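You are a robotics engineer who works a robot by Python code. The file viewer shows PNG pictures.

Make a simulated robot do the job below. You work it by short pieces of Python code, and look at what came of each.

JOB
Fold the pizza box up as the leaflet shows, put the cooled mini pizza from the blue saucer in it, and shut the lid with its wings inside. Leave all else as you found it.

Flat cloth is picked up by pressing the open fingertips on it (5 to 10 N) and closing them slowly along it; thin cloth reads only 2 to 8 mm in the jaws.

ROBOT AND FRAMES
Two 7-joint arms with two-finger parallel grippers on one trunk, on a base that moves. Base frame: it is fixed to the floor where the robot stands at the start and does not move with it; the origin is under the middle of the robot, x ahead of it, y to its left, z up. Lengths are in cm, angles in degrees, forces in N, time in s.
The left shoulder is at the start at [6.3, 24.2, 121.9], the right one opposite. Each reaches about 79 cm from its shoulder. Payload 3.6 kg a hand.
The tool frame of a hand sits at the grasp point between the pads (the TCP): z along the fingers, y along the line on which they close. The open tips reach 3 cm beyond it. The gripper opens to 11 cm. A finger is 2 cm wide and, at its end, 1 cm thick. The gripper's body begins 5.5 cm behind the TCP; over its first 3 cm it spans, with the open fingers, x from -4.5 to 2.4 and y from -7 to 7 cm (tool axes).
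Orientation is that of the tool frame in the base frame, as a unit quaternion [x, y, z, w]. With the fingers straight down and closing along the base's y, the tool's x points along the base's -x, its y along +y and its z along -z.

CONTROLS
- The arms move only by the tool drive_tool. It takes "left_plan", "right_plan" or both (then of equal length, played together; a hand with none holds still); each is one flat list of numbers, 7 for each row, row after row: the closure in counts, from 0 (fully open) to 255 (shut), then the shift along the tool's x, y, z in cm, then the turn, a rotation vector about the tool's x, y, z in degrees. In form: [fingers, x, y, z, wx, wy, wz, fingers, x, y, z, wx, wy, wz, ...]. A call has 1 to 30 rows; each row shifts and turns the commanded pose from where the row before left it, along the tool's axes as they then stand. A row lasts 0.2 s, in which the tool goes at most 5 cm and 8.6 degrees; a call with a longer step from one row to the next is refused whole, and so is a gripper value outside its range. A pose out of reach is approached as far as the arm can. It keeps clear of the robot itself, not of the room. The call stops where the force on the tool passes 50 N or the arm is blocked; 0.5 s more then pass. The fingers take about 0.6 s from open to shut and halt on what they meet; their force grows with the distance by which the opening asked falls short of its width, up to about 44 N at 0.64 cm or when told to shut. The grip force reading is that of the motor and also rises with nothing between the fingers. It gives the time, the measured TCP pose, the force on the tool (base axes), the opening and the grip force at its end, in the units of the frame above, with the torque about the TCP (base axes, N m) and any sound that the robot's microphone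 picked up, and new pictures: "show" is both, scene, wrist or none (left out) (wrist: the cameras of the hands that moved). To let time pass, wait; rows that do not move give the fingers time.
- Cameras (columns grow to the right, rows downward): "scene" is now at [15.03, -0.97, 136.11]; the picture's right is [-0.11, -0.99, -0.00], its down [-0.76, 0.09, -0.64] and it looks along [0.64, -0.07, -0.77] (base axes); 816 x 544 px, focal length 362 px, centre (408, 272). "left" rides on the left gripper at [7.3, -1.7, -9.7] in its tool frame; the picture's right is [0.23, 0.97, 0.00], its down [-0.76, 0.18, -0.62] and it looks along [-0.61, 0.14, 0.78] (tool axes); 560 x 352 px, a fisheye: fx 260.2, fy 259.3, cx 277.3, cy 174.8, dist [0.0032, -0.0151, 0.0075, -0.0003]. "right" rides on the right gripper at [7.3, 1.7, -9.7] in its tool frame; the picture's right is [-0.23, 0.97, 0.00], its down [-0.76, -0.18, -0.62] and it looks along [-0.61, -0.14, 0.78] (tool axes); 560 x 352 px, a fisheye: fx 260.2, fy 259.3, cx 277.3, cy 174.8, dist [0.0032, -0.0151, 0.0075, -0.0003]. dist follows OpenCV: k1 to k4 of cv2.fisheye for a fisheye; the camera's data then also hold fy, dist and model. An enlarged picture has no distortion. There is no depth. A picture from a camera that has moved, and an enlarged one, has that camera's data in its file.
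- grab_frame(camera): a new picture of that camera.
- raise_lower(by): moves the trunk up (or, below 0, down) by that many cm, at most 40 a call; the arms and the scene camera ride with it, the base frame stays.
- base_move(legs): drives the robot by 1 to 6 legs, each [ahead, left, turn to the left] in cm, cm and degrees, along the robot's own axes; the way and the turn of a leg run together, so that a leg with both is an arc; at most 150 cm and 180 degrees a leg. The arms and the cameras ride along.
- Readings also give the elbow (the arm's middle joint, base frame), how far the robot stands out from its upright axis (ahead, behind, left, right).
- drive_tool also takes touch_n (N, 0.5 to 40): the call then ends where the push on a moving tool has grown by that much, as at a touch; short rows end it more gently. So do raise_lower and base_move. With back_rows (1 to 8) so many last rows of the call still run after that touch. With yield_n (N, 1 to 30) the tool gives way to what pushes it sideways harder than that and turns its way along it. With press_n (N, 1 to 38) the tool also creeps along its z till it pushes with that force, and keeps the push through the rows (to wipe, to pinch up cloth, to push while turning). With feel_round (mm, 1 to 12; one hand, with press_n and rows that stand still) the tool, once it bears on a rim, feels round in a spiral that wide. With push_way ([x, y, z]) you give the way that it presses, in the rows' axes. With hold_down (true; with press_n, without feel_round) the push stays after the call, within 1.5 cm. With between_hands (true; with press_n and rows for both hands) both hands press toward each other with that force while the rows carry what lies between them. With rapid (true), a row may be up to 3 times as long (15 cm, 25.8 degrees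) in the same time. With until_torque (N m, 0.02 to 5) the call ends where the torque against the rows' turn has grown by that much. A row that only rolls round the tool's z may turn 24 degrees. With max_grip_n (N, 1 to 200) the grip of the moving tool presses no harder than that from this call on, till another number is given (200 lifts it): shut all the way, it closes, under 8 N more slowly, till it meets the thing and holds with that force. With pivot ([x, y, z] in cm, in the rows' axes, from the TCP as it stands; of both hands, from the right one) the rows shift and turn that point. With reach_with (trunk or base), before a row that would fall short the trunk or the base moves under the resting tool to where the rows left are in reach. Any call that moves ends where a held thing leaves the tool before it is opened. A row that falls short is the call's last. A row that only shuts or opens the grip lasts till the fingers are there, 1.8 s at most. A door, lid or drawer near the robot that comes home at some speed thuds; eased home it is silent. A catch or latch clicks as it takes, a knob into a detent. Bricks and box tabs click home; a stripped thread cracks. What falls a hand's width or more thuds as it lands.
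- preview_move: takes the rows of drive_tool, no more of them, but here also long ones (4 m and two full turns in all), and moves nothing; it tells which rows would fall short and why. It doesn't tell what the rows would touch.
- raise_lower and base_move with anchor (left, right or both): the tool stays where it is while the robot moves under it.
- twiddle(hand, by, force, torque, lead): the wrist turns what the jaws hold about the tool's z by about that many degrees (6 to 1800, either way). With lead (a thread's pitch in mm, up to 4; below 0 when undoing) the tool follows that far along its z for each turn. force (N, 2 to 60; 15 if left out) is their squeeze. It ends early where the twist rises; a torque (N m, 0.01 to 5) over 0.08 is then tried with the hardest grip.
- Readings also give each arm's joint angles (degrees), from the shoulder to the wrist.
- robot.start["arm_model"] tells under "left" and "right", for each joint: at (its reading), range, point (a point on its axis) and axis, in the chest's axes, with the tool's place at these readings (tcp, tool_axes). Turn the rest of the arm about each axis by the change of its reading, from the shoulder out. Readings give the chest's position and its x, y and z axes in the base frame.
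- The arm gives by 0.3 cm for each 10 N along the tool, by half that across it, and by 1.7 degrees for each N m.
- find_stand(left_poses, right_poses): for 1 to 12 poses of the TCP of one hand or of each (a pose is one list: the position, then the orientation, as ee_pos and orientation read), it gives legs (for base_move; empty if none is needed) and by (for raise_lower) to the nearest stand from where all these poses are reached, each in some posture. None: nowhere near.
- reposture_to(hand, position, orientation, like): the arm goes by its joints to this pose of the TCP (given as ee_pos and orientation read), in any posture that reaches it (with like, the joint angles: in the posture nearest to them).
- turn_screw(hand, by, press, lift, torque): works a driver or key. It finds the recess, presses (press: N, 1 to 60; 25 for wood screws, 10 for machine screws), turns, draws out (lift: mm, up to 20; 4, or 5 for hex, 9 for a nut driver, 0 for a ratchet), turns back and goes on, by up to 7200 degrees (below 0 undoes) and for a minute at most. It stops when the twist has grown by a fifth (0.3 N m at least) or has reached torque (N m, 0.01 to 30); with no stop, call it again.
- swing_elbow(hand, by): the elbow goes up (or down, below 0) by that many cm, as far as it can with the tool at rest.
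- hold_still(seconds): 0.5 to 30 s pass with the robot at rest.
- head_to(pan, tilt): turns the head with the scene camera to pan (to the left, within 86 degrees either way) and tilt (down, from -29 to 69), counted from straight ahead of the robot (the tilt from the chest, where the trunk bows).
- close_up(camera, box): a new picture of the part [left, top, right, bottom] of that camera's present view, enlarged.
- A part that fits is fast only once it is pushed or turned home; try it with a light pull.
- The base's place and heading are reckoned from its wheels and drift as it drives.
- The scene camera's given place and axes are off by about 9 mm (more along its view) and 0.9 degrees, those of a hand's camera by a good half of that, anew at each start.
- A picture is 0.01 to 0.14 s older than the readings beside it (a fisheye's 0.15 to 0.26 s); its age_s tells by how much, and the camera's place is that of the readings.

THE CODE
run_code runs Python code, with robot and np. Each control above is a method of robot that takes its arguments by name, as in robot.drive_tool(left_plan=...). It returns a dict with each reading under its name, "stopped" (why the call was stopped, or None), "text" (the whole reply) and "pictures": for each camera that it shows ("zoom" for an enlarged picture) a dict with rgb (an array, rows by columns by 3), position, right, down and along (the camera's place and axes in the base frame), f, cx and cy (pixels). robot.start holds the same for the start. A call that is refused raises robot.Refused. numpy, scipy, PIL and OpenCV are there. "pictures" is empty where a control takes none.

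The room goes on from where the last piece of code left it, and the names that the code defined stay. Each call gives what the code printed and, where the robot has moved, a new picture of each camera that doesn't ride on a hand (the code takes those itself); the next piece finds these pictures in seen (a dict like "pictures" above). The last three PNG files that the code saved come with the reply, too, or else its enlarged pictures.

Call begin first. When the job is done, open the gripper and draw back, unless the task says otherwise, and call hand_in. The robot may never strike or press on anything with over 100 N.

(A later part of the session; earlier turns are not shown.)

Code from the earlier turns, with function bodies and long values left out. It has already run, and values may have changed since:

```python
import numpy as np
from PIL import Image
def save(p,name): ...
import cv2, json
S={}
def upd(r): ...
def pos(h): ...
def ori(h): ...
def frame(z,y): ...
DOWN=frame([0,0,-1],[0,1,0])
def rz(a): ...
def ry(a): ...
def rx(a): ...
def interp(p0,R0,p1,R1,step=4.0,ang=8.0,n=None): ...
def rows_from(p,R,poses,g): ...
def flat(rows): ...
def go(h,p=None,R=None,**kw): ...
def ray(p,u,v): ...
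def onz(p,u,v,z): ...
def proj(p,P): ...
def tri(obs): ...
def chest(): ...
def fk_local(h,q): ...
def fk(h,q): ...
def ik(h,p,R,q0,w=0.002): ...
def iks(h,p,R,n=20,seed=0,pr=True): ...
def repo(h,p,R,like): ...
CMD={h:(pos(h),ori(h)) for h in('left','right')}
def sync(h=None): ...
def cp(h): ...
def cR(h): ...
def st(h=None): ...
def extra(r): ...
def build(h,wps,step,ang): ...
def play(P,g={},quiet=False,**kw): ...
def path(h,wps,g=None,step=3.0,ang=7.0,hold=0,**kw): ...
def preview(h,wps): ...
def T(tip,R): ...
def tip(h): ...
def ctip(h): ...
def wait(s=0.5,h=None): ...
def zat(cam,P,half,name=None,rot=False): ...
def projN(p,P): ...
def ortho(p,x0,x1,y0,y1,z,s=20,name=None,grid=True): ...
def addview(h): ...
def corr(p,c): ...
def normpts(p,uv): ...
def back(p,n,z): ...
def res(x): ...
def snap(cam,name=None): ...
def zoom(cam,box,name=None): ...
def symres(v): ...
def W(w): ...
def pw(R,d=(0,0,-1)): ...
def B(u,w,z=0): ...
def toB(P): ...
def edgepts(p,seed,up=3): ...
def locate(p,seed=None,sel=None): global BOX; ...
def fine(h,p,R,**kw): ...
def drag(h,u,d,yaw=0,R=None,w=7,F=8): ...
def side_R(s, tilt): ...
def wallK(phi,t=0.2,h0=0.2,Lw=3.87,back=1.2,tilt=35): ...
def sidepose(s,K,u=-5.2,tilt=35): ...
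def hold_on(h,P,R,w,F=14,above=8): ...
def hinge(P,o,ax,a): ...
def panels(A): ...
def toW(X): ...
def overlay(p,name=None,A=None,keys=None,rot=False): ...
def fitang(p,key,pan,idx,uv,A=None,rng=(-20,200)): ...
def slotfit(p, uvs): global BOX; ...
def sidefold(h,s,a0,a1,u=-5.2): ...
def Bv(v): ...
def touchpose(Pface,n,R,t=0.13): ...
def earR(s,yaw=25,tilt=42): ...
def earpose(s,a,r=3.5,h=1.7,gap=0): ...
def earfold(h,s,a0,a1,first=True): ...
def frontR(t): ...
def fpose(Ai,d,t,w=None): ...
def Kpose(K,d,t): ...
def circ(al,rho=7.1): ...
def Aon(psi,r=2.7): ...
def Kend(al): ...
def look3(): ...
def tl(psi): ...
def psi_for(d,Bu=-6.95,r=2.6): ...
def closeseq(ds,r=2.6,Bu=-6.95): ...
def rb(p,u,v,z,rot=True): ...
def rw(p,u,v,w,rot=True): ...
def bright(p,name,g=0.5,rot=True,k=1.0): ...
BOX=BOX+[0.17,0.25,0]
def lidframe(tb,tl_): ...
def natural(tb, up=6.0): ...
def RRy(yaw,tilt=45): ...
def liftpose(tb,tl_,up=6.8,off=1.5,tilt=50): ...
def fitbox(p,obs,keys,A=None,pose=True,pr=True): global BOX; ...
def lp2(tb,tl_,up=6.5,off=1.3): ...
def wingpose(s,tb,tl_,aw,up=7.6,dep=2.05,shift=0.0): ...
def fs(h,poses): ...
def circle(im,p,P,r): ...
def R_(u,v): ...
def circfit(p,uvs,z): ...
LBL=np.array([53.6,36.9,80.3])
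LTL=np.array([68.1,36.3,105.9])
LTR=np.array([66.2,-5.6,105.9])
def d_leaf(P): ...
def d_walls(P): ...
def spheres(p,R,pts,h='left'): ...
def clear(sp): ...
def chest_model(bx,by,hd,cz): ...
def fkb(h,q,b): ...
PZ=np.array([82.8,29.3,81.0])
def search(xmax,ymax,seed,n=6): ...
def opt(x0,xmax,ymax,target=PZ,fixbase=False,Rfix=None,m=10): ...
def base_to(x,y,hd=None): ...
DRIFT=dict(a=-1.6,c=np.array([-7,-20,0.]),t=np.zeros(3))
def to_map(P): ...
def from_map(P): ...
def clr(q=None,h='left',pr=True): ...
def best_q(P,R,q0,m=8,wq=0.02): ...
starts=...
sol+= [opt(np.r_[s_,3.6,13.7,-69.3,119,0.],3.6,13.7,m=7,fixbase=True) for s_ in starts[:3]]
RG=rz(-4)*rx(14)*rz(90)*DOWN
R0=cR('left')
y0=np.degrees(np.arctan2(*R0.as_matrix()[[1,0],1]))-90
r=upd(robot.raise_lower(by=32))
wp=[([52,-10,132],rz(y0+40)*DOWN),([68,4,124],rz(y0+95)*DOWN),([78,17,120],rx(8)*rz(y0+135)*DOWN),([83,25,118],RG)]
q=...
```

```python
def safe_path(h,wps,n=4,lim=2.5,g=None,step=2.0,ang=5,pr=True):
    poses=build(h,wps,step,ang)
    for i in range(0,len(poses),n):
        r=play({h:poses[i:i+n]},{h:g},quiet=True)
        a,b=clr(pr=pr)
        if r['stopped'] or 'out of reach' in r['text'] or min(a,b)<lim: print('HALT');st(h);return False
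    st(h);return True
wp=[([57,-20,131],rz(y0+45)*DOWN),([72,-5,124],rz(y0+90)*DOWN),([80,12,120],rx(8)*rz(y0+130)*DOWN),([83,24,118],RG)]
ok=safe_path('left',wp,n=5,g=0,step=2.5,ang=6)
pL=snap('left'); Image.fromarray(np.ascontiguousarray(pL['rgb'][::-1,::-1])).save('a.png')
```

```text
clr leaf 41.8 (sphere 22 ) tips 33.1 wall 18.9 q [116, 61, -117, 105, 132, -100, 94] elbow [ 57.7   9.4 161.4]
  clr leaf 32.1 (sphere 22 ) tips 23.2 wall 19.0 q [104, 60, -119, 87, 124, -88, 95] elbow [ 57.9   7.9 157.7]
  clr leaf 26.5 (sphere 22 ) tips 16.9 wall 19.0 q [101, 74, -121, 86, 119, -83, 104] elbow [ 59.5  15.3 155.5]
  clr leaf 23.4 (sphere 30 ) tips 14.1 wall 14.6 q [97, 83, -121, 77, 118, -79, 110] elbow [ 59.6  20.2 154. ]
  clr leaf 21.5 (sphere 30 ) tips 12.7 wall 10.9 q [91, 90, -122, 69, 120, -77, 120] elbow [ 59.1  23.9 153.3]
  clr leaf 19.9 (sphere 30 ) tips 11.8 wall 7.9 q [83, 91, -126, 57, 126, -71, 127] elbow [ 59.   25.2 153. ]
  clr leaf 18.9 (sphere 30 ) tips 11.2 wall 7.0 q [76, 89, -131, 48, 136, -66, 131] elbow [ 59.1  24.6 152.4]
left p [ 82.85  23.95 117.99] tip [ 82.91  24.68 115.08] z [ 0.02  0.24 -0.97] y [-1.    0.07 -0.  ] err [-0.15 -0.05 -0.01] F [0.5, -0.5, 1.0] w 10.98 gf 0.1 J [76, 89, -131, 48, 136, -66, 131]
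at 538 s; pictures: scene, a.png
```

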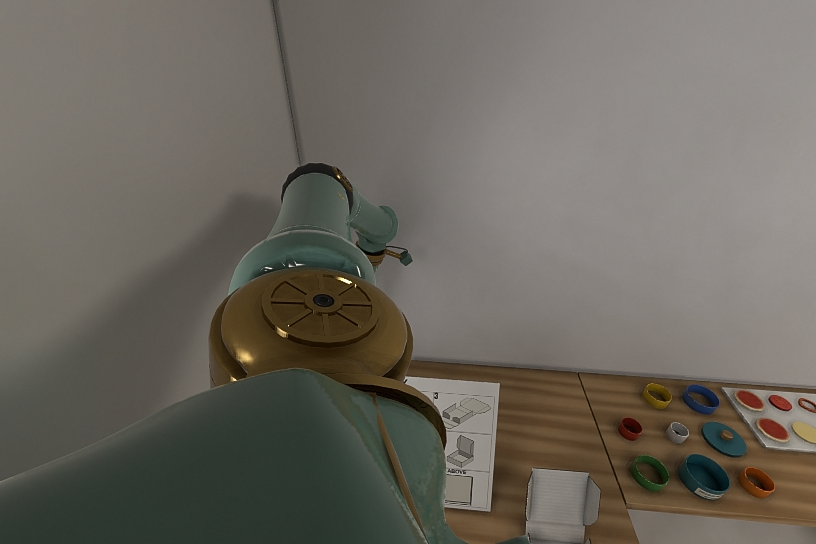

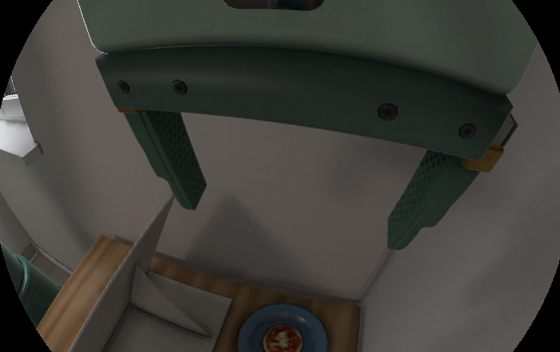

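```python
pL0=pL
r=upd(robot.raise_lower(by=-8)); extra(r); sync(); st('left'); clr()
wait(0.5,'left')
pL=snap('left'); 
zP=zat('left',from_map([82.8,29.3,81.5]),55,'a.png',True)
zT=zat('left',from_map(LTL),60,'b.png',True)
im=pL['rgb'].copy()
for a,b in((LTL,LTR),(LTL,LBL)):
    uv=projN(pL,from_map(np.linspace(a,b,30)));cv2.polylines(im,[uv.astype(np.int32)],False,(255,0,0),1)
Image.fromarray(cv2.resize(np.ascontiguousarray(im[::-1,::-1]),None,fx=1.5,fy=1.5)).save('c.png')
```

```text
left p [ 82.83  23.94 110.11] tip [ 82.9   24.67 107.2 ] z [ 0.02  0.24 -0.97] y [-1.    0.07 -0.01] err [0. 0. 0.] F [0.1, -0.8, 0.7] w 10.98 gf 0.1 J [58, 90, -113, 48, 135, -66, 131]
  clr leaf 12.2 (sphere 30 ) tips 7.0 wall 7.0 q [58, 90, -113, 48, 135, -66, 131] elbow [ 59.   24.6 144.6]
left p [ 82.95  24.05 110.03] tip [ 83.02  24.78 107.12] z [ 0.02  0.24 -0.97] y [-1.    0.07 -0.01] err [ 0.12  0.11 -0.08] F [-0.5, -0.3, 0.0] w 10.98 gf 0.0 J [58, 90, -113, 48, 135, -66, 131]
at 540 s; pictures: scene, a.png, b.png, c.png
```

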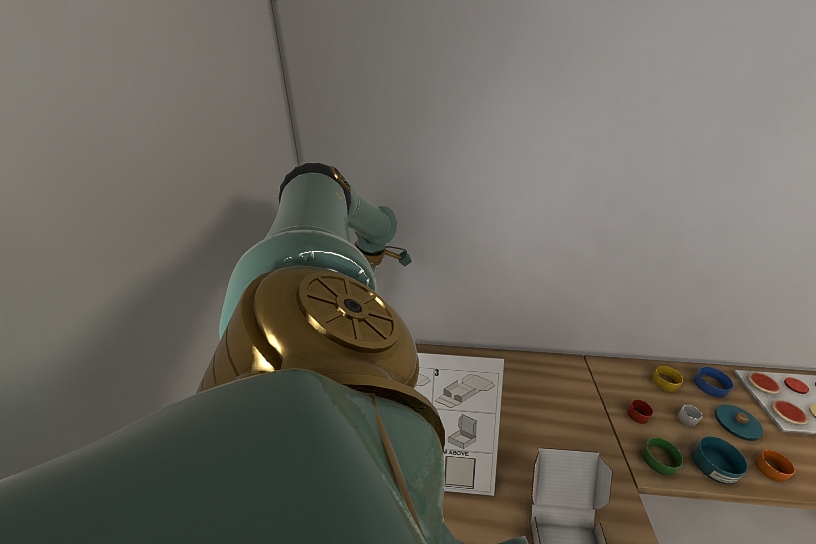

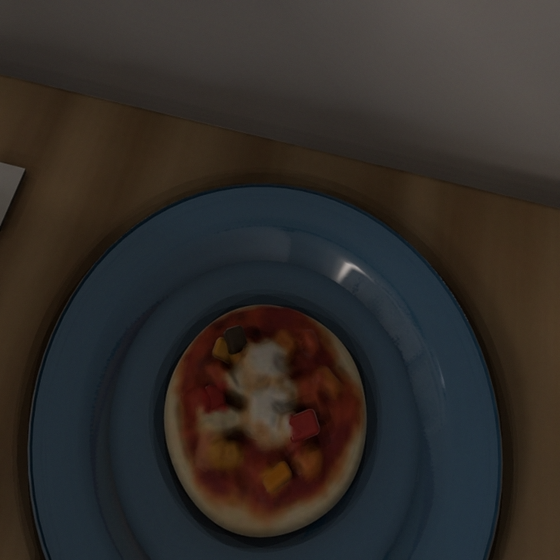

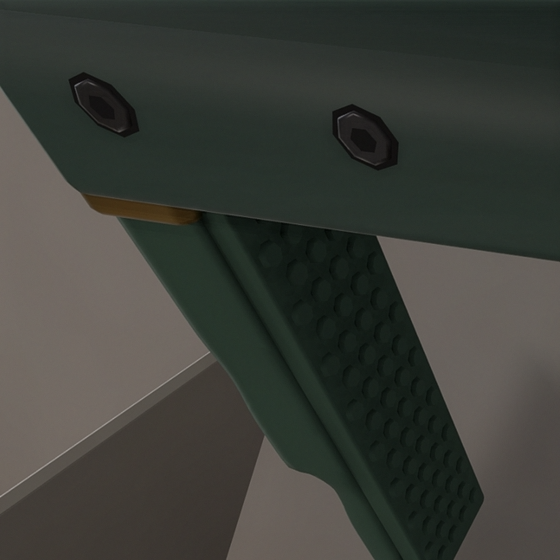

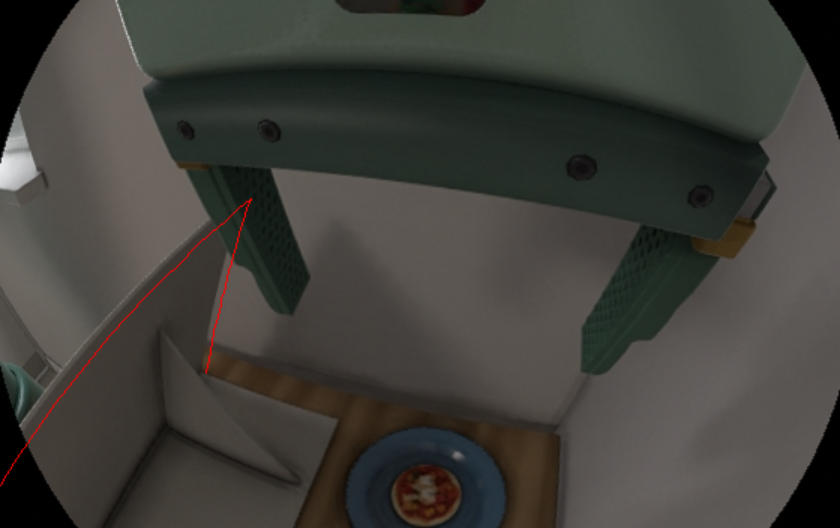

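```python
print(circfit(zP,[(164,420),(265,305),(367,425),(265,537),(192,338),(338,338),(340,502),(192,500)],81.3),circfit(zP,[(30,450),(258,185),(502,450),(100,258),(420,258)],81.5))
PZc=np.r_[circfit(zP,[(164,420),(265,305),(367,425),(265,537),(192,338),(338,338),(340,502),(192,500)],81.3)[0][:2],81.0]
print(PZc,from_map(PZ))
X,e=tri([(pL,560-250/1.5,352-198/1.5)]+[(pL0,560-175,352-197)]) if False else (0,0)
print(onz(pL0,560-175,352-197,105.9),from_map(LTL))
```

```text
(array([83.75, 26.98,  3.25]), np.float64(0.05)) (array([83.75, 26.99,  7.39]), np.float64(0.05))
[83.75 26.98 81.  ] [84.14152512 26.77341551 81.        ]
[ 68.95770223  33.55273048 105.9       ] [ 69.6427079   34.18113441 105.9       ]
at 540 s; pictures: none, as the robot has not moved
```

```python
DRIFT['t']=np.array([-0.4,0,0])
fine('left',*T([PZc[0],PZc[1],106.5],RG),g=W(8.0)); clr()
for by in(-8,-6,-4):
    r=upd(robot.raise_lower(by=by)); extra(r); sync(); st('left'); print(S['chest position']); a,b=clr()
    if min(a,b)<5: break
pL=snap('left'); Image.fromarray(np.ascontiguousarray(pL['rgb'][::-1,::-1])).save('a.png')
q,e=best_q(T(PZc,RG)[0],RG,np.array(S['left_joint angles']),m=6); print(e); clr(q)
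```

```text
left p [ 83.53  26.14 109.37] tip [ 83.57  26.85 106.46] z [ 0.01  0.24 -0.97] y [-1.    0.07  0.  ] err [-0.17 -0.12 -0.04] F [-1.0, 0.2, 0.4] w 7.97 gf 0.1 J [53, 87, -116, 40, 147, -65, 122]
  clr leaf 12.3 (sphere 30 ) tips 7.8 wall 6.0 q [53, 87, -116, 40, 147, -65, 122] elbow [ 59.1  23.6 143.4]
left p [ 83.72  26.17 101.48] tip [83.76 26.88 98.57] z [ 0.01  0.24 -0.97] y [-1.    0.06  0.  ] err [0. 0. 0.] F [0.4, 0.5, -0.2] w 7.97 gf 0.0 J [20, 89, -79, 42, 143, -66, 123]
[4.85, 12.64, 138.49]
  clr leaf 7.8 (sphere 30 ) tips 8.1 wall 6.0 q [20, 89, -79, 42, 143, -66, 123] elbow [ 59.1  24.1 135.2]
left p [83.67 26.23 95.45] tip [83.7  26.95 92.54] z [ 0.01  0.24 -0.97] y [-1.    0.06  0.01] err [0. 0. 0.] F [0.2, -0.2, 0.0] w 7.97 gf 0.0 J [3, 88, -62, 42, 144, -65, 122]
[4.99, 11.78, 132.99]
  clr leaf 7.5 (sphere 23 ) tips 10.6 wall 6.0 q [3, 88, -62, 42, 144, -65, 122] elbow [ 59.2  23.5 129.4]
left p [83.64 26.17 91.53] tip [83.67 26.89 88.62] z [ 0.01  0.24 -0.97] y [-1.    0.06  0.01] err [0. 0. 0.] F [0.2, 0.3, -0.8] w 7.97 gf 0.1 J [-3, 89, -56, 42, 146, -64, 120]
[5.22, 11.04, 129.12]
  clr leaf 8.6 (sphere 23 ) tips 12.7 wall 6.0 q [-3, 89, -56, 42, 146, -64, 120] elbow [ 59.4  22.9 125.7]
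0.5159713024529964
  clr leaf 0.4 (sphere 7 ) tips 15.7 wall 6.5 q [5, 66, -13, 18, 99, -76, 118] elbow [ 57.   20.4 115.5]
at 546 s; pictures: scene, a.png
```

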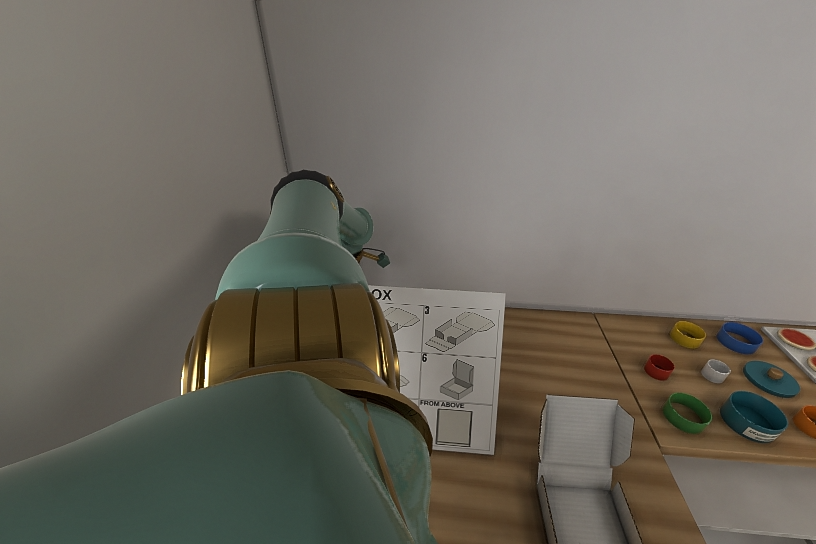

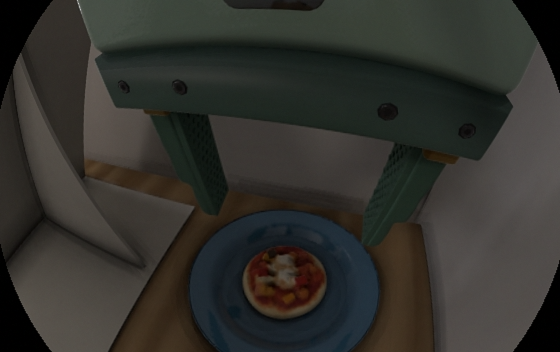

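```python
for by in(-2.5,-2.5):
    r=upd(robot.raise_lower(by=by)); extra(r); sync(); st('left'); print(S['chest position']); a,b=clr()
    if min(a,b)<3.5: break
wait(0.5,'left')
zP=zat('left',[PZc[0],PZc[1],81.3],110,'a.png',True)
o=ortho(zP,74,94,17,37,81.2,28,'b.png')
```

```text
left p [83.73 26.2  88.92] tip [83.76 26.92 86.01] z [ 0.01  0.24 -0.97] y [-1.    0.06  0.01] err [0. 0. 0.] F [1.0, -1.0, 0.1] w 7.97 gf 0.0 J [-6, 90, -56, 44, 149, -62, 119]
[5.48, 10.44, 126.35]
  clr leaf 7.3 (sphere 9 ) tips 13.9 wall 5.9 q [-6, 90, -56, 44, 149, -62, 119] elbow [ 59.7  22.4 123.7]
left p [83.66 26.29 86.56] tip [83.68 27.01 83.65] z [ 0.01  0.24 -0.97] y [-1.    0.06  0.01] err [0. 0. 0.] F [-0.9, -0.1, 0.3] w 7.97 gf 0.1 J [-7, 91, -57, 45, 152, -60, 117]
[5.5, 9.75, 123.86]
  clr leaf 5.5 (sphere 8 ) tips 14.9 wall 6.1 q [-7, 91, -57, 45, 152, -60, 117] elbow [ 59.7  21.7 121.6]
left p [83.68 26.26 86.51] tip [83.7  26.98 83.6 ] z [ 0.01  0.24 -0.97] y [-1.    0.06  0.01] err [ 0.02 -0.03 -0.05] F [0.5, -0.1, -0.1] w 7.97 gf 0.1 J [-7, 91, -56, 45, 151, -60, 117]
at 548 s; pictures: scene, a.png, b.png
```

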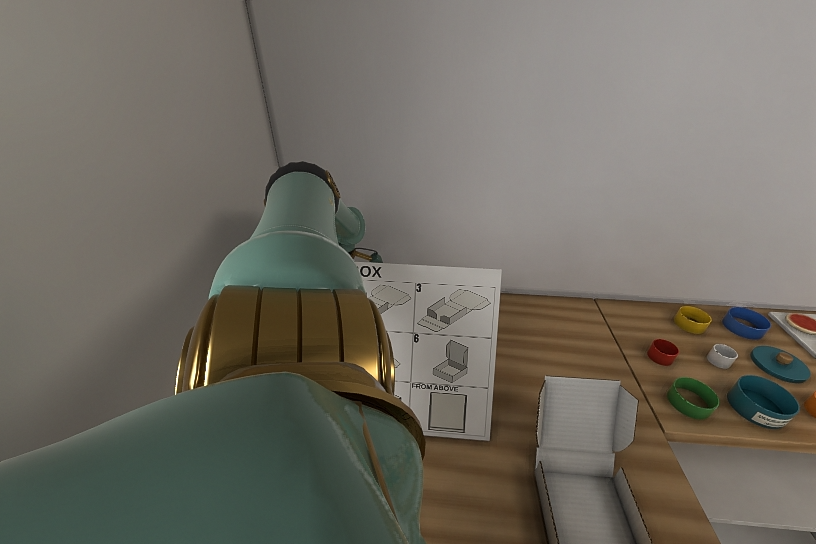

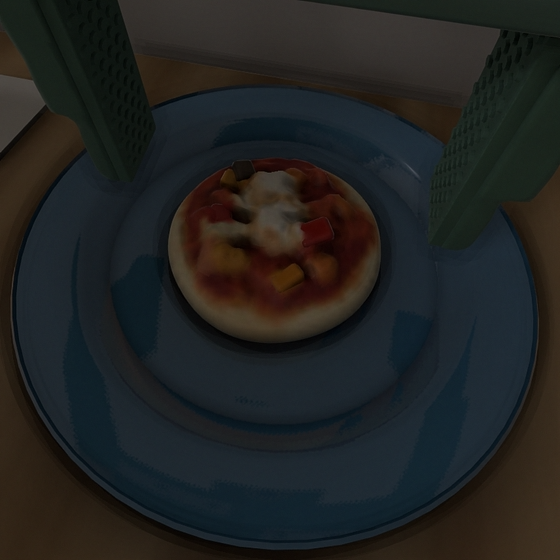

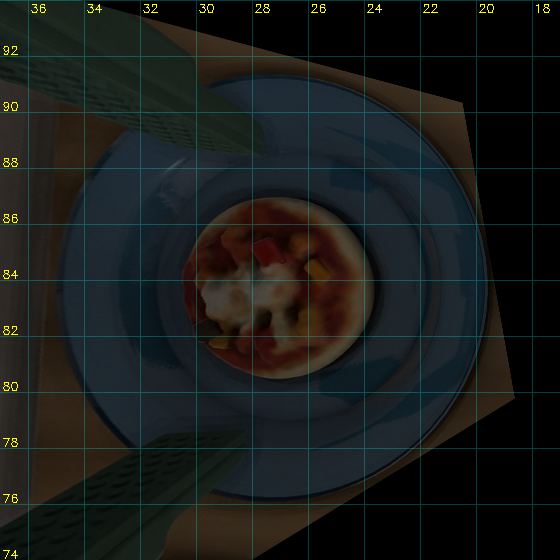

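```python
r=upd(robot.raise_lower(by=-1.7)); extra(r); sync(); st('left'); clr()
r=go('left',cp('left')+[0,0,-1.6],step=0.12,touch_n=2); clr()
wait(0.5,'left')
zP=zat('left',[PZc[0],PZc[1],81.3],120); bright(zP,'a.png',0.7,k=1.6)
```

```text
left p [83.51 26.23 84.69] tip [83.53 26.95 81.78] z [ 0.01  0.24 -0.97] y [-1.    0.06  0.01] err [0. 0. 0.] F [-0.1, 1.3, -0.3] w 7.97 gf 0.1 J [-10, 91, -54, 44, 152, -60, 116]
  clr leaf 4.3 (sphere 8 ) tips 15.8 wall 6.1 q [-10, 91, -54, 44, 152, -60, 116] elbow [ 59.8  21.5 120. ]
  >> stopped in row 11 (left hand): the force on the tool changed by as much as was asked; the commanded pose now lies on the row's line, as far along as the tool got
left p [83.72 26.1  83.68] tip [83.75 26.82 80.77] z [ 0.01  0.24 -0.97] y [-1.    0.06  0.01] err [0. 0. 0.] F [0.0, 0.2, 0.2] w 7.96 gf 0.1 J [-8, 88, -52, 42, 149, -61, 117]
  clr leaf 3.4 (sphere 7 ) tips 16.3 wall 6.0 q [-8, 88, -52, 42, 149, -61, 117] elbow [ 59.7  21.6 118.8]
left p [83.72 26.09 83.68] tip [83.75 26.81 80.77] z [ 0.01  0.24 -0.97] y [-1.    0.06  0.01] err [ 0.   -0.01  0.  ] F [-0.9, 0.8, 1.4] w 7.97 gf 0.0 J [-8, 88, -52, 42, 149, -61, 117]
at 552 s; pictures: scene, a.png
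```

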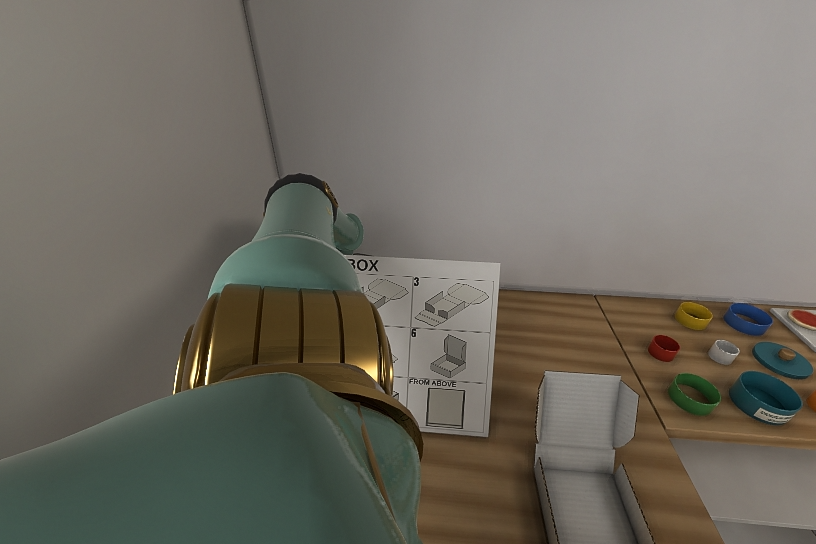

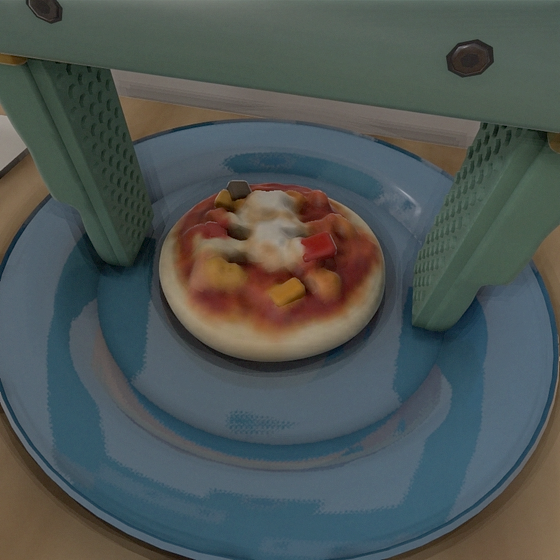

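```python
go('left',cp('left')+[0,0.22,0.1],hold=2); clr()
r=play({'left':[CMD['left']]*3},g={'left':255},max_grip_n=7)
wait(0.5,'left')
TIPZ=tip('left')[2]
zP=zat('left',[PZc[0],PZc[1],81.3],120); bright(zP,'a.png',0.7,k=1.6)
r=upd(robot.raise_lower(by=3)); extra(r); sync(); st('left'); clr()
wait(0.5,'left')
zP=zat('left',[PZc[0],PZc[1],83.3],120); bright(zP,'b.png',0.7,k=1.6)
```

```text
left p [83.76 26.4  83.69] tip [83.78 27.12 80.78] z [ 0.01  0.24 -0.97] y [-1.    0.06  0.01] err [ 0.04  0.08 -0.09] F [-0.2, -0.3, 0.8] w 7.97 gf 0.0 J [-9, 88, -52, 42, 150, -61, 117]
  clr leaf 3.5 (sphere 7 ) tips 16.3 wall 6.0 q [-9, 88, -52, 42, 150, -61, 117] elbow [ 59.7  21.6 118.8]
left p [83.78 26.38 83.72] tip [83.8  27.1  80.81] z [ 0.01  0.24 -0.97] y [-1.    0.07  0.01] err [ 0.06  0.06 -0.06] F [0.7, 0.7, 1.4] w 6.4 gf 6.3 J [-9, 88, -52, 42, 149, -61, 117]
left p [83.78 26.38 83.72] tip [83.8  27.1  80.81] z [ 0.01  0.24 -0.97] y [-1.    0.07  0.01] err [ 0.06  0.06 -0.06] F [-0.3, 0.0, 1.2] w 6.4 gf 6.4 J [-9, 88, -52, 42, 149, -61, 117]
left p [83.77 26.33 86.64] tip [83.79 27.05 83.73] z [ 0.01  0.24 -0.97] y [-1.    0.07  0.01] err [0. 0. 0.] F [-0.6, 0.5, -1.6] w 6.4 gf 7.1 J [-16, 88, -43, 41, 146, -63, 119]
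  clr leaf 5.4 (sphere 8 ) tips 14.9 wall 6.0 q [-16, 88, -43, 41, 146, -63, 119] elbow [ 59.5  22.4 121.2]
left p [83.64 26.35 86.67] tip [83.66 27.08 83.76] z [ 0.01  0.24 -0.97] y [-1.    0.07  0.01] err [-0.13  0.02  0.03] F [-0.1, 0.6, -0.5] w 6.4 gf 7.1 J [-16, 88, -43, 42, 146, -62, 119]
at 557 s; pictures: scene, a.png, b.png
```

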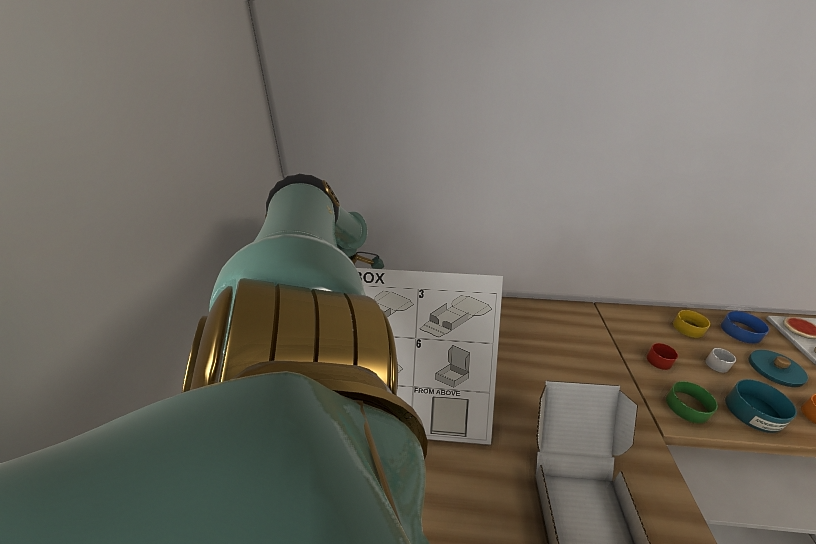

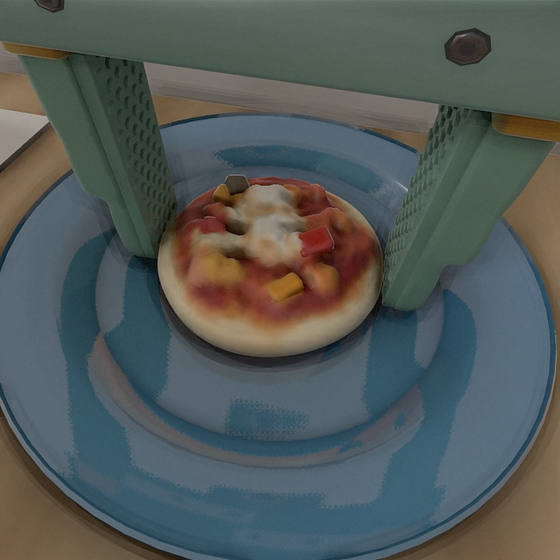

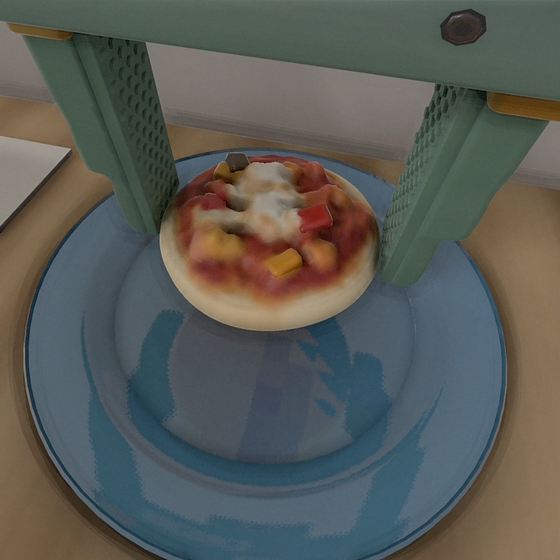

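```python
for by in(8,10,13):
    r=upd(robot.raise_lower(by=by)); extra(r); sync(); st('left'); a,b=clr()
    if min(a,b)<3.5 or r['stopped']: break
pL=snap('left'); Image.fromarray(np.ascontiguousarray(pL['rgb'][::-1,::-1])).save('a.png')
RH=ori('left')
wp=[([80,12,120],rz(-25)*RH),([72,-5,122],rz(-60)*RH),([57,-20,126],rz(-105)*RH),([36,-24,130],rz(-160)*RH)]
preview('left',wp)
```

```text
left p [83.74 26.4  94.67] tip [83.76 27.12 91.76] z [ 0.01  0.24 -0.97] y [-1.    0.07  0.01] err [0. 0. 0.] F [-0.2, -0.4, 0.3] w 6.4 gf 7.0 J [-12, 85, -39, 39, 137, -68, 123]
  clr leaf 7.6 (sphere 23 ) tips 11.1 wall 5.9 q [-12, 85, -39, 39, 137, -68, 123] elbow [ 58.9  23.9 128. ]
left p [ 83.67  26.4  104.69] tip [ 83.69  27.11 101.77] z [ 0.01  0.24 -0.97] y [-1.    0.07  0.01] err [0. 0. 0.] F [-0.1, 0.2, -0.5] w 6.4 gf 5.9 J [-16, 82, -29, 38, 130, -72, 126]
  clr leaf 9.1 (sphere 30 ) tips 7.9 wall 6.0 q [-16, 82, -29, 38, 130, -72, 126] elbow [ 58.4  24.9 137. ]
left p [ 83.67  26.36 117.49] tip [ 83.69  27.08 114.58] z [ 0.01  0.24 -0.97] y [-1.    0.07  0.01] err [0. 0. 0.] F [0.4, -0.5, -1.3] w 6.4 gf 6.5 J [-17, 78, -17, 36, 119, -77, 129]
  clr leaf 19.2 (sphere 30 ) tips 11.6 wall 6.1 q [-17, 78, -17, 36, 119, -77, 129] elbow [ 57.8  25.7 148.9]
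every row is in reach
at 563 s; pictures: scene, a.png
```

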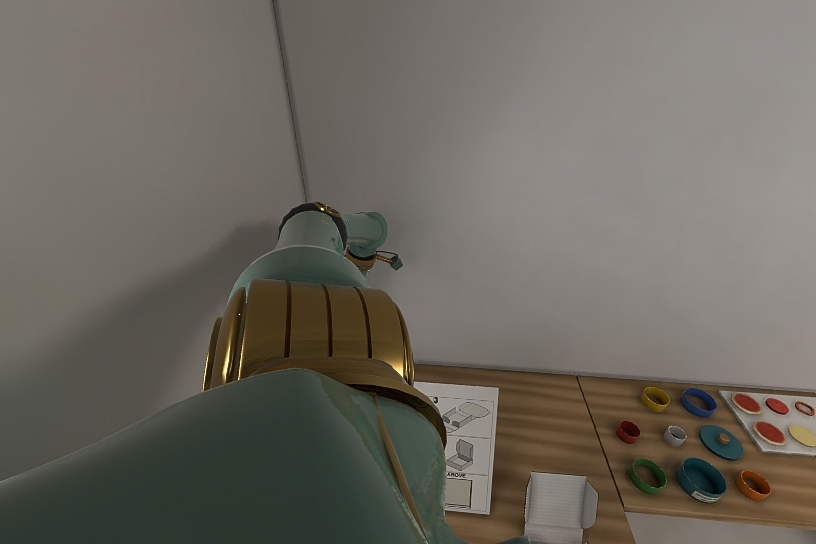

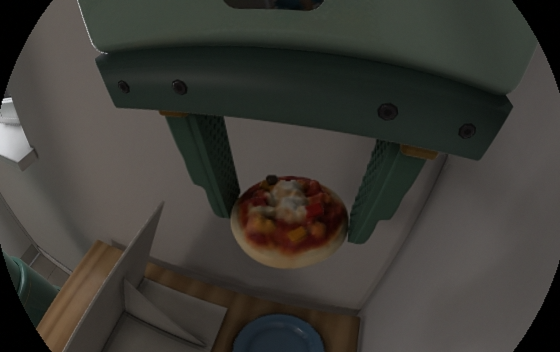

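```python
ok=safe_path('left',wp,n=6,step=2.0,ang=5,lim=3.0)
pL=snap('left'); Image.fromarray(np.ascontiguousarray(pL['rgb'][::-1,::-1])).save('a.png')
```

```text
clr leaf 19.8 (sphere 30 ) tips 12.1 wall 8.5 q [-26, 88, -13, 62, 114, -71, 135] elbow [ 58.8  24.8 153.6]
  clr leaf 20.7 (sphere 30 ) tips 12.6 wall 10.7 q [-5, 80, -14, 75, 97, -89, 139] elbow [ 58.4  24.1 150. ]
  clr leaf 21.4 (sphere 30 ) tips 12.8 wall 15.3 q [16, 67, -21, 81, 89, -105, 134] elbow [ 57.6  19.6 144.9]
  clr leaf 24.1 (sphere 30 ) tips 14.6 wall 19.0 q [27, 59, -28, 92, 87, -115, 129] elbow [ 56.5  15.4 142.5]
  clr leaf 28.6 (sphere 30 ) tips 19.9 wall 18.9 q [36, 49, -34, 97, 87, -124, 118] elbow [ 54.    9.9 140.4]
  clr leaf 31.0 (sphere 3 ) tips 28.1 wall 18.9 q [40, 42, -40, 108, 92, -130, 108] elbow [ 51.8   6.6 139.1]
  clr leaf 31.4 (sphere 3 ) tips 35.0 wall 19.0 q [44, 35, -45, 111, 95, -134, 100] elbow [ 49.3   3.1 138.4]
left p [ 35.88 -23.99 130.2 ] tip [ 36.12 -24.68 127.29] z [ 0.08 -0.23 -0.97] y [0.96 0.28 0.01] err [-0.12  0.01  0.2 ] F [0.2, -0.4, -0.2] w 6.4 gf 6.8 J [44, 35, -45, 111, 95, -134, 100]
at 575 s; pictures: scene, a.png
```

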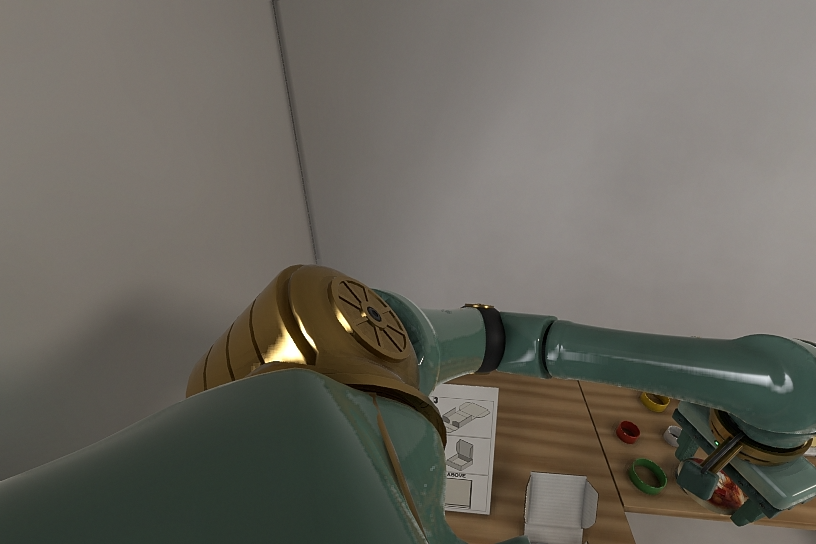

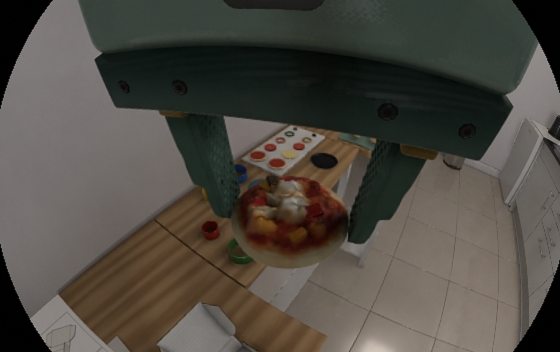

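```python
r=base_to(-3,3)
r=base_to(-10,-18.8,-1.5)
st()
go('left',[36,-2,133],cR('left'),quiet=True)
r=upd(robot.raise_lower(by=-34)); extra(r); sync(); print(S['chest position']); st()
r=upd(robot.head_to(pan=0,tilt=55))
z2=zat('scene',B(6,0,6),130,'c.png')
```

```text
[-2.49, 2.81, -73.9] [47.4, 29.5, 47.7, 57.2]
[-9.91, -18.65, 1.3] [47.4, 30.7, 47.8, 57.0]
left p [ 34.02   2.43 130.16] tip [ 34.75   2.49 127.25] z [ 0.24  0.02 -0.97] y [-0.03  1.    0.01] err [0. 0. 0.] F [0.0, 0.2, 0.7] w 6.4 gf 6.6 J [44, 35, -45, 111, 95, -134, 100]
right p [ 22.98 -43.33 135.02] tip [ 22.98 -43.35 132.02] z [ 0.   -0.01 -1.  ] y [-0.04  1.   -0.01] err [0. 0. 0.] F [0.0, 0.2, -0.4] w 10.97 gf 0.1 J [86, 64, -91, 131, 120, -107, 100]
[-5.74, -18.51, 122.58]
left p [36.06 -2.15 99.13] tip [36.79 -2.09 96.22] z [ 0.24  0.02 -0.97] y [-0.03  1.    0.01] err [0. 0. 0.] F [-0.5, 0.0, 0.1] w 6.4 gf 6.6 J [80, 40, -80, 116, 101, -112, 110]
right p [ 23.07 -43.4  101.16] tip [ 23.08 -43.41  98.16] z [ 0. -0. -1.] y [-0.04  1.   -0.  ] err [0. 0. 0.] F [-0.5, 0.0, 0.6] w 10.97 gf 0.1 J [91, 68, -89, 140, 120, -108, 106]
at 590 s; pictures: scene, c.png
```

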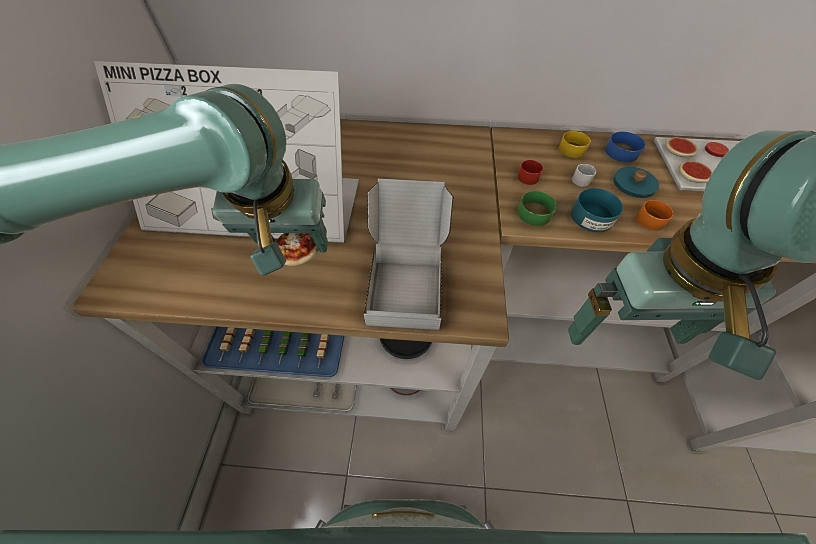

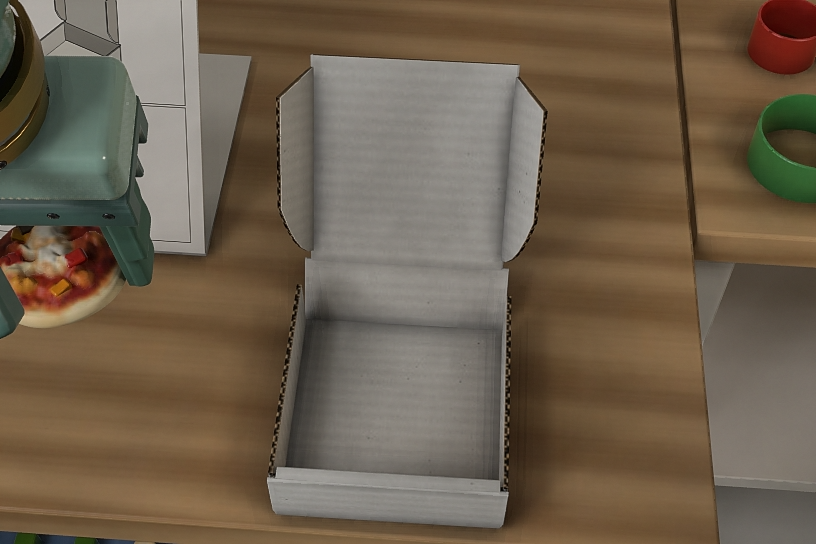

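```python
ANG=fitbox(z2,[(None,'f',2,267,477),(None,'f',3,508,492),(None,'f',1,274,512),(None,'f',0,503,527),(None,'sR',2,510,296),(None,'sL',2,299,285),(None,'b',3,508,269),(None,'b',2,305,258),(None,'lid',3,519,65),(None,'lid',2,311,55),(None,'wR',4,545,111),(None,'wL',4,278,97)],['b','lid','wR','wL','sL','sR'])
overlay(z2,'a.png')
yaw=np.degrees(np.arctan2(*cR('left').as_matrix()[[1,0],1]))-90
RP=rz(BOX[2]-yaw)*cR('left')
path('left',[T(B(0,0,14),RP),T(B(0.2,0,6),RP)],step=1.5,hold=2)
fine('left',*T(B(0.2,0,5),RP))
go('left',*T(B(0.2,0,1.4),RP),step=0.5,hold=1)
pL=snap('left'); Image.fromarray(np.ascontiguousarray(pL['rgb'][::-1,::-1])).save('b.png')
```

```text
{'b': 58.2, 'lid': 3.3, 'wR': 60.5, 'wL': 59.9, 'sL': 89.5, 'sR': 88.4} [ 38.95 -17.45  -1.78] 1.6
left p [ 38.35 -17.45  88.84] tip [ 39.08 -17.44  85.93] z [ 0.24  0.   -0.97] y [0.03 1.   0.01] err [-0.06  0.02 -0.07] F [0.9, -0.5, 0.3] w 6.4 gf 7.0 J [72, 12, -87, 89, 84, -102, 106]
left p [ 38.53 -17.26  87.93] tip [ 39.26 -17.25  85.02] z [ 0.24  0.   -0.97] y [0.03 1.   0.01] err [0.12 0.21 0.02] F [-0.6, 0.5, -0.4] w 6.4 gf 6.2 J [72, 11, -87, 88, 83, -100, 105]
left p [ 38.58 -17.41  84.16] tip [ 39.31 -17.4   81.25] z [ 0.24  0.   -0.97] y [0.03 1.   0.01] err [ 0.17  0.06 -0.15] F [-0.2, -0.2, -0.4] w 6.4 gf 6.4 J [68, 10, -88, 83, 77, -95, 102]
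at 598 s; pictures: scene, a.png, b.png
```

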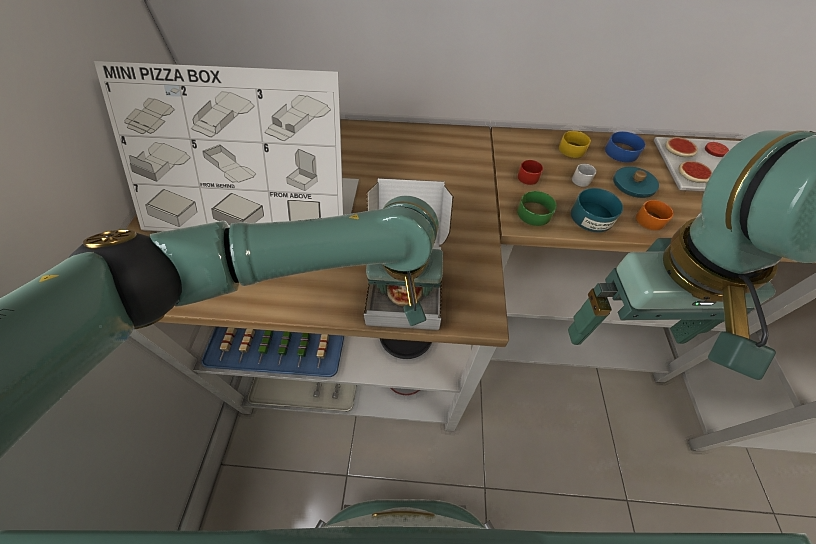

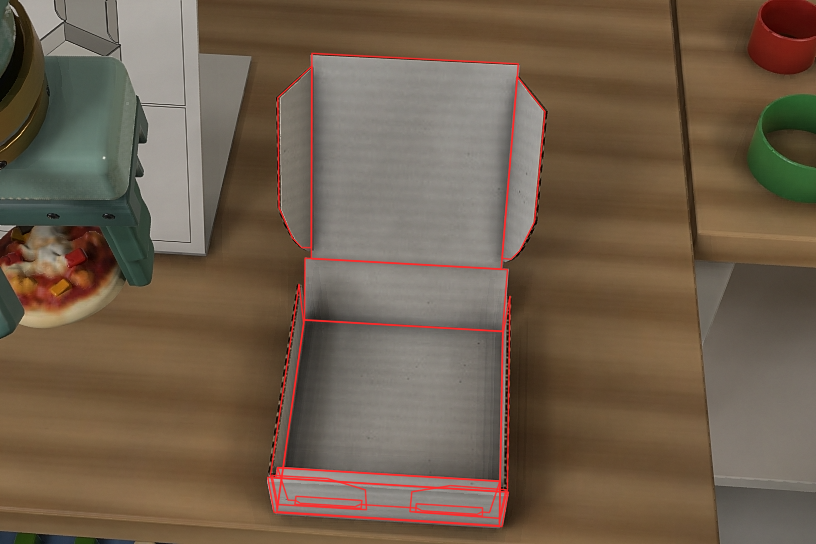

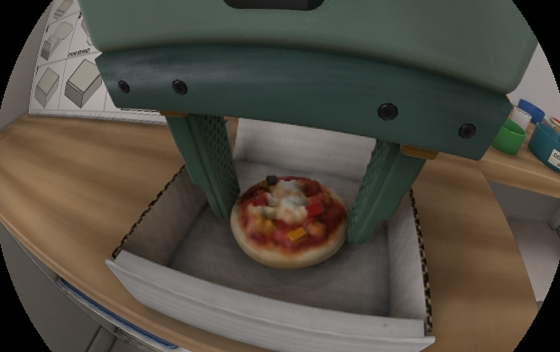

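```python
go('left',cp('left')+[0,0,-1.2],step=0.12,touch_n=2)
play({'left':[CMD['left']]*4},g={'left':W(7.4)})
go('left',cp('left')+[0,0,7],step=0.8,quiet=True)
pL=snap('left'); Image.fromarray(np.ascontiguousarray(pL['rgb'][::-1,::-1])).save('b.png')
go('left',*T(B(-2,16,14),side_R(1,20)),max_grip_n=200,hold=1)
z2=zat('scene',B(6,0,6),130,'c.png')
```

```text
>> stopped in row 9 (left hand): the force on the tool changed by as much as was asked; the commanded pose now lies on the row's line, as far along as the tool got
left p [ 38.52 -17.32  83.5 ] tip [ 39.25 -17.31  80.59] z [ 0.24  0.   -0.97] y [0.03 1.   0.01] err [0. 0. 0.] F [1.6, 0.4, 0.2] w 6.4 gf 6.5 J [67, 10, -88, 82, 76, -94, 101]
left p [ 38.49 -17.31  83.52] tip [ 39.22 -17.3   80.61] z [ 0.24  0.   -0.97] y [0.03 1.   0.01] err [-0.03  0.01  0.02] F [-0.4, -0.7, -0.1] w 7.43 gf 0.0 J [67, 10, -88, 83, 76, -94, 101]
left p [37.27 -0.54 96.84] tip [37.24 -1.56 94.02] z [-0.01 -0.34 -0.94] y [ 1.   -0.03  0.  ] err [-0.21 -0.17  0.02] F [0.1, -0.3, 0.2] w 7.43 gf 0.1 J [71, 45, -69, 101, 115, -96, -13]
at 607 s; pictures: scene, b.png, c.png
```

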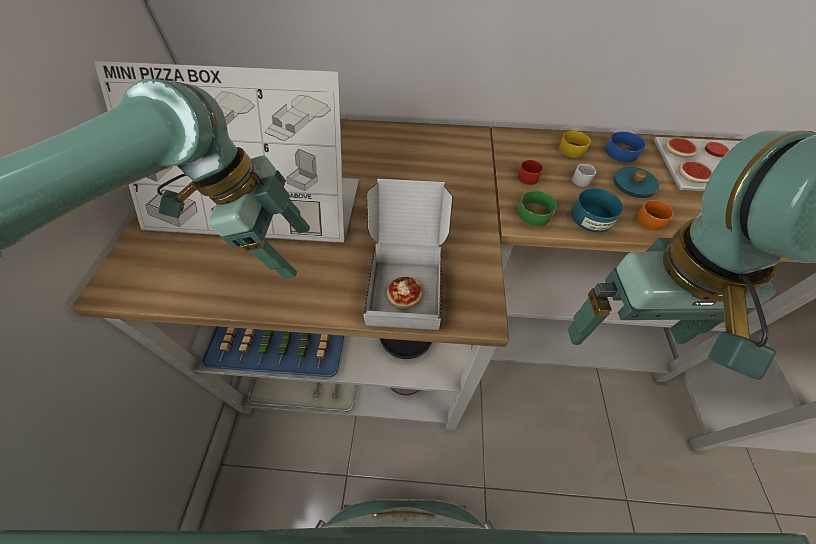

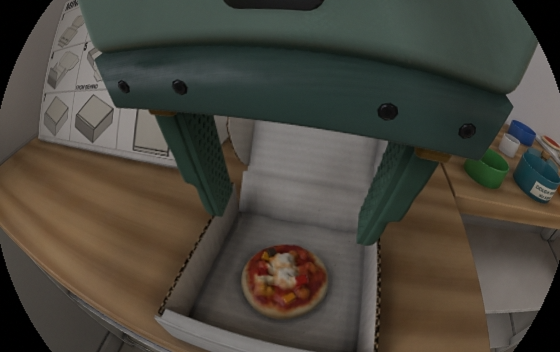

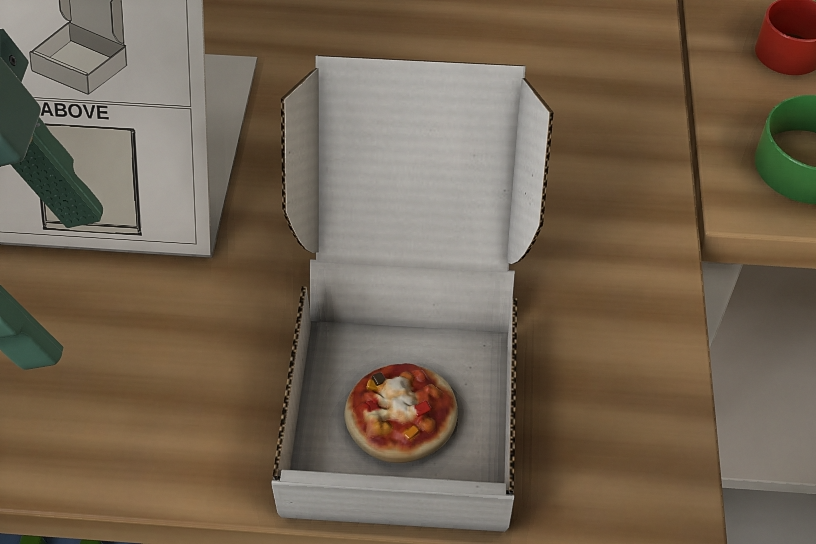

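```python
ANG=fitbox(z2,[(None,'f',2,272,481),(None,'f',3,514,495),(None,'f',1,279,516),(None,'f',0,509,530),(None,'sR',2,515,298),(None,'sL',2,304,287),(None,'b',3,514,271),(None,'b',2,311,260),(None,'lid',3,525,66),(None,'lid',2,316,56),(None,'wR',4,550,112),(None,'wL',4,283,98)],['b','lid','wR','wL','sL','sR'])
RL=side_R(1,24)
path('left',[T(B(-6.2,4.5,8),RL)],g=W(2.4),hold=2)
fine('left',*T(B(-6.2,3.6,5.6),RL))
go('left',*T(B(-6.2,1.9,1.7),RL),step=0.5,touch_n=4,hold=1)
fine('left',*T(B(-6.2,1.9,1.7),RL))
r=play({'left':[CMD['left']]*5},g={'left':255},max_grip_n=15)
UP=8.2
def wp_(tb,tl_,aw,shift=0): return wingpose(-1,tb,tl_,aw,up=UP,dep=2.05,shift=shift)
Rw=wp_(77,13,60)[1]
wp=[T(B(11.0,-6.2,17),Rw),T(B(11.0,-6.2,12.2),Rw),wp_(77,13,60),wp_(84,25,60),wp_(89,39,60),wp_(89,39,92),wp_(90,52,92),wp_(90,66,92),wingpose(-1,90,66,92,up=13)]
preview('right',wp)
q=np.array(S['right_joint angles'])
for P,R in wp:
    q,e=ik('right',P,R,q);print(q.round(),round(e,2),toB(P+R.apply([7.3,1.7,-9.7])).round(1),fk('right',q)[2][[3,5]].round().tolist())
```

```text
{'b': 57.3, 'lid': 4.0, 'wR': 61.6, 'wL': 59.7, 'sL': 89.4, 'sR': 89.3} [ 38.89 -17.43  -1.74] 1.5
left p [ 32.76 -11.67  90.77] tip [ 32.72 -12.87  88.02] z [-0.01 -0.4  -0.92] y [ 1.   -0.03 -0.  ] err [-0.11 -0.15  0.03] F [-0.4, 0.5, -0.3] w 2.35 gf 0.1 J [63, 34, -74, 105, 98, -86, -2]
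left p [ 32.91 -12.41  88.42] tip [ 32.87 -13.64  85.68] z [-0.01 -0.41 -0.91] y [ 1.   -0.03  0.  ] err [0.07 0.01 0.08] F [-0.3, 0.0, 0.2] w 2.35 gf 0.1 J [60, 32, -74, 102, 95, -84, -5]
left p [ 32.86 -14.03  84.47] tip [ 32.82 -15.25  81.73] z [-0.01 -0.41 -0.91] y [ 1.   -0.03 -0.  ] err [0.07 0.09 0.03] F [-0.1, 0.2, -0.7] w 2.35 gf 0.0 J [56, 28, -75, 96, 90, -80, -8]
left p [ 32.68 -14.18  84.52] tip [ 32.64 -15.4   81.78] z [-0.01 -0.41 -0.91] y [ 1.   -0.03 -0.  ] err [-0.11 -0.06  0.08] F [-0.1, 0.0, 0.0] w 2.35 gf 0.0 J [56, 28, -75, 97, 89, -80, -8]
left p [ 32.65 -14.23  84.53] tip [ 32.61 -15.45  81.79] z [-0.01 -0.41 -0.91] y [ 1.   -0.03 -0.  ] err [-0.14 -0.11  0.09] F [0.0, 0.5, 1.3] w 0.89 gf 27.3 J [56, 28, -75, 97, 90, -80, -8]
every row is in reach
[  90.    7.  -83.   53.  117. -111.   55.] 0.0 [ 3.8 -8.4 29.7] [[28.0, -43.0, 119.0], [50.0, -24.0, 119.0]]
[  85.    6.  -84.   51.  111. -105.   50.] 0.0 [ 3.8 -8.4 24.9] [[27.0, -42.0, 116.0], [50.0, -24.0, 114.0]]
[  85.   16.  -87.   73.  112. -105.   64.] 0.0 [-1.5 -8.9 24.9] [[27.0, -47.0, 116.0], [44.0, -24.0, 114.0]]
[  81.   23.  -90.  100.   87. -101.   83.] 0.0 [-8.3 -8.9 21. ] [[26.0, -52.0, 114.0], [34.0, -24.0, 112.0]]
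[  74.   25.  -96.  114.   61. -108.  101.] 0.0 [-13.3  -8.9  15.1] [[24.0, -52.0, 111.0], [25.0, -24.0, 107.0]]
[  67.   23.  -89.  113.   60. -113.  130.] 0.0 [-13.6  -3.7  14.9] [[23.0, -51.0, 108.0], [25.0, -23.0, 107.0]]
[  62.   22.  -97.  114.   39. -116.  139.] 0.0 [-15.6  -3.7   9.7] [[21.0, -51.0, 105.0], [20.0, -23.0, 101.0]]
[  58.   20. -106.  108.   21. -118.  148.] 0.0 [-16.3  -3.7   4.1] [[20.0, -50.0, 103.0], [17.0, -22.0, 95.0]]
[  52.   21. -103.  117.   22. -130.  149.] 0.0 [-20.7  -3.7   6.1] [[18.0, -50.0, 101.0], [12.0, -22.0, 96.0]]
at 616 s; pictures: scene
```

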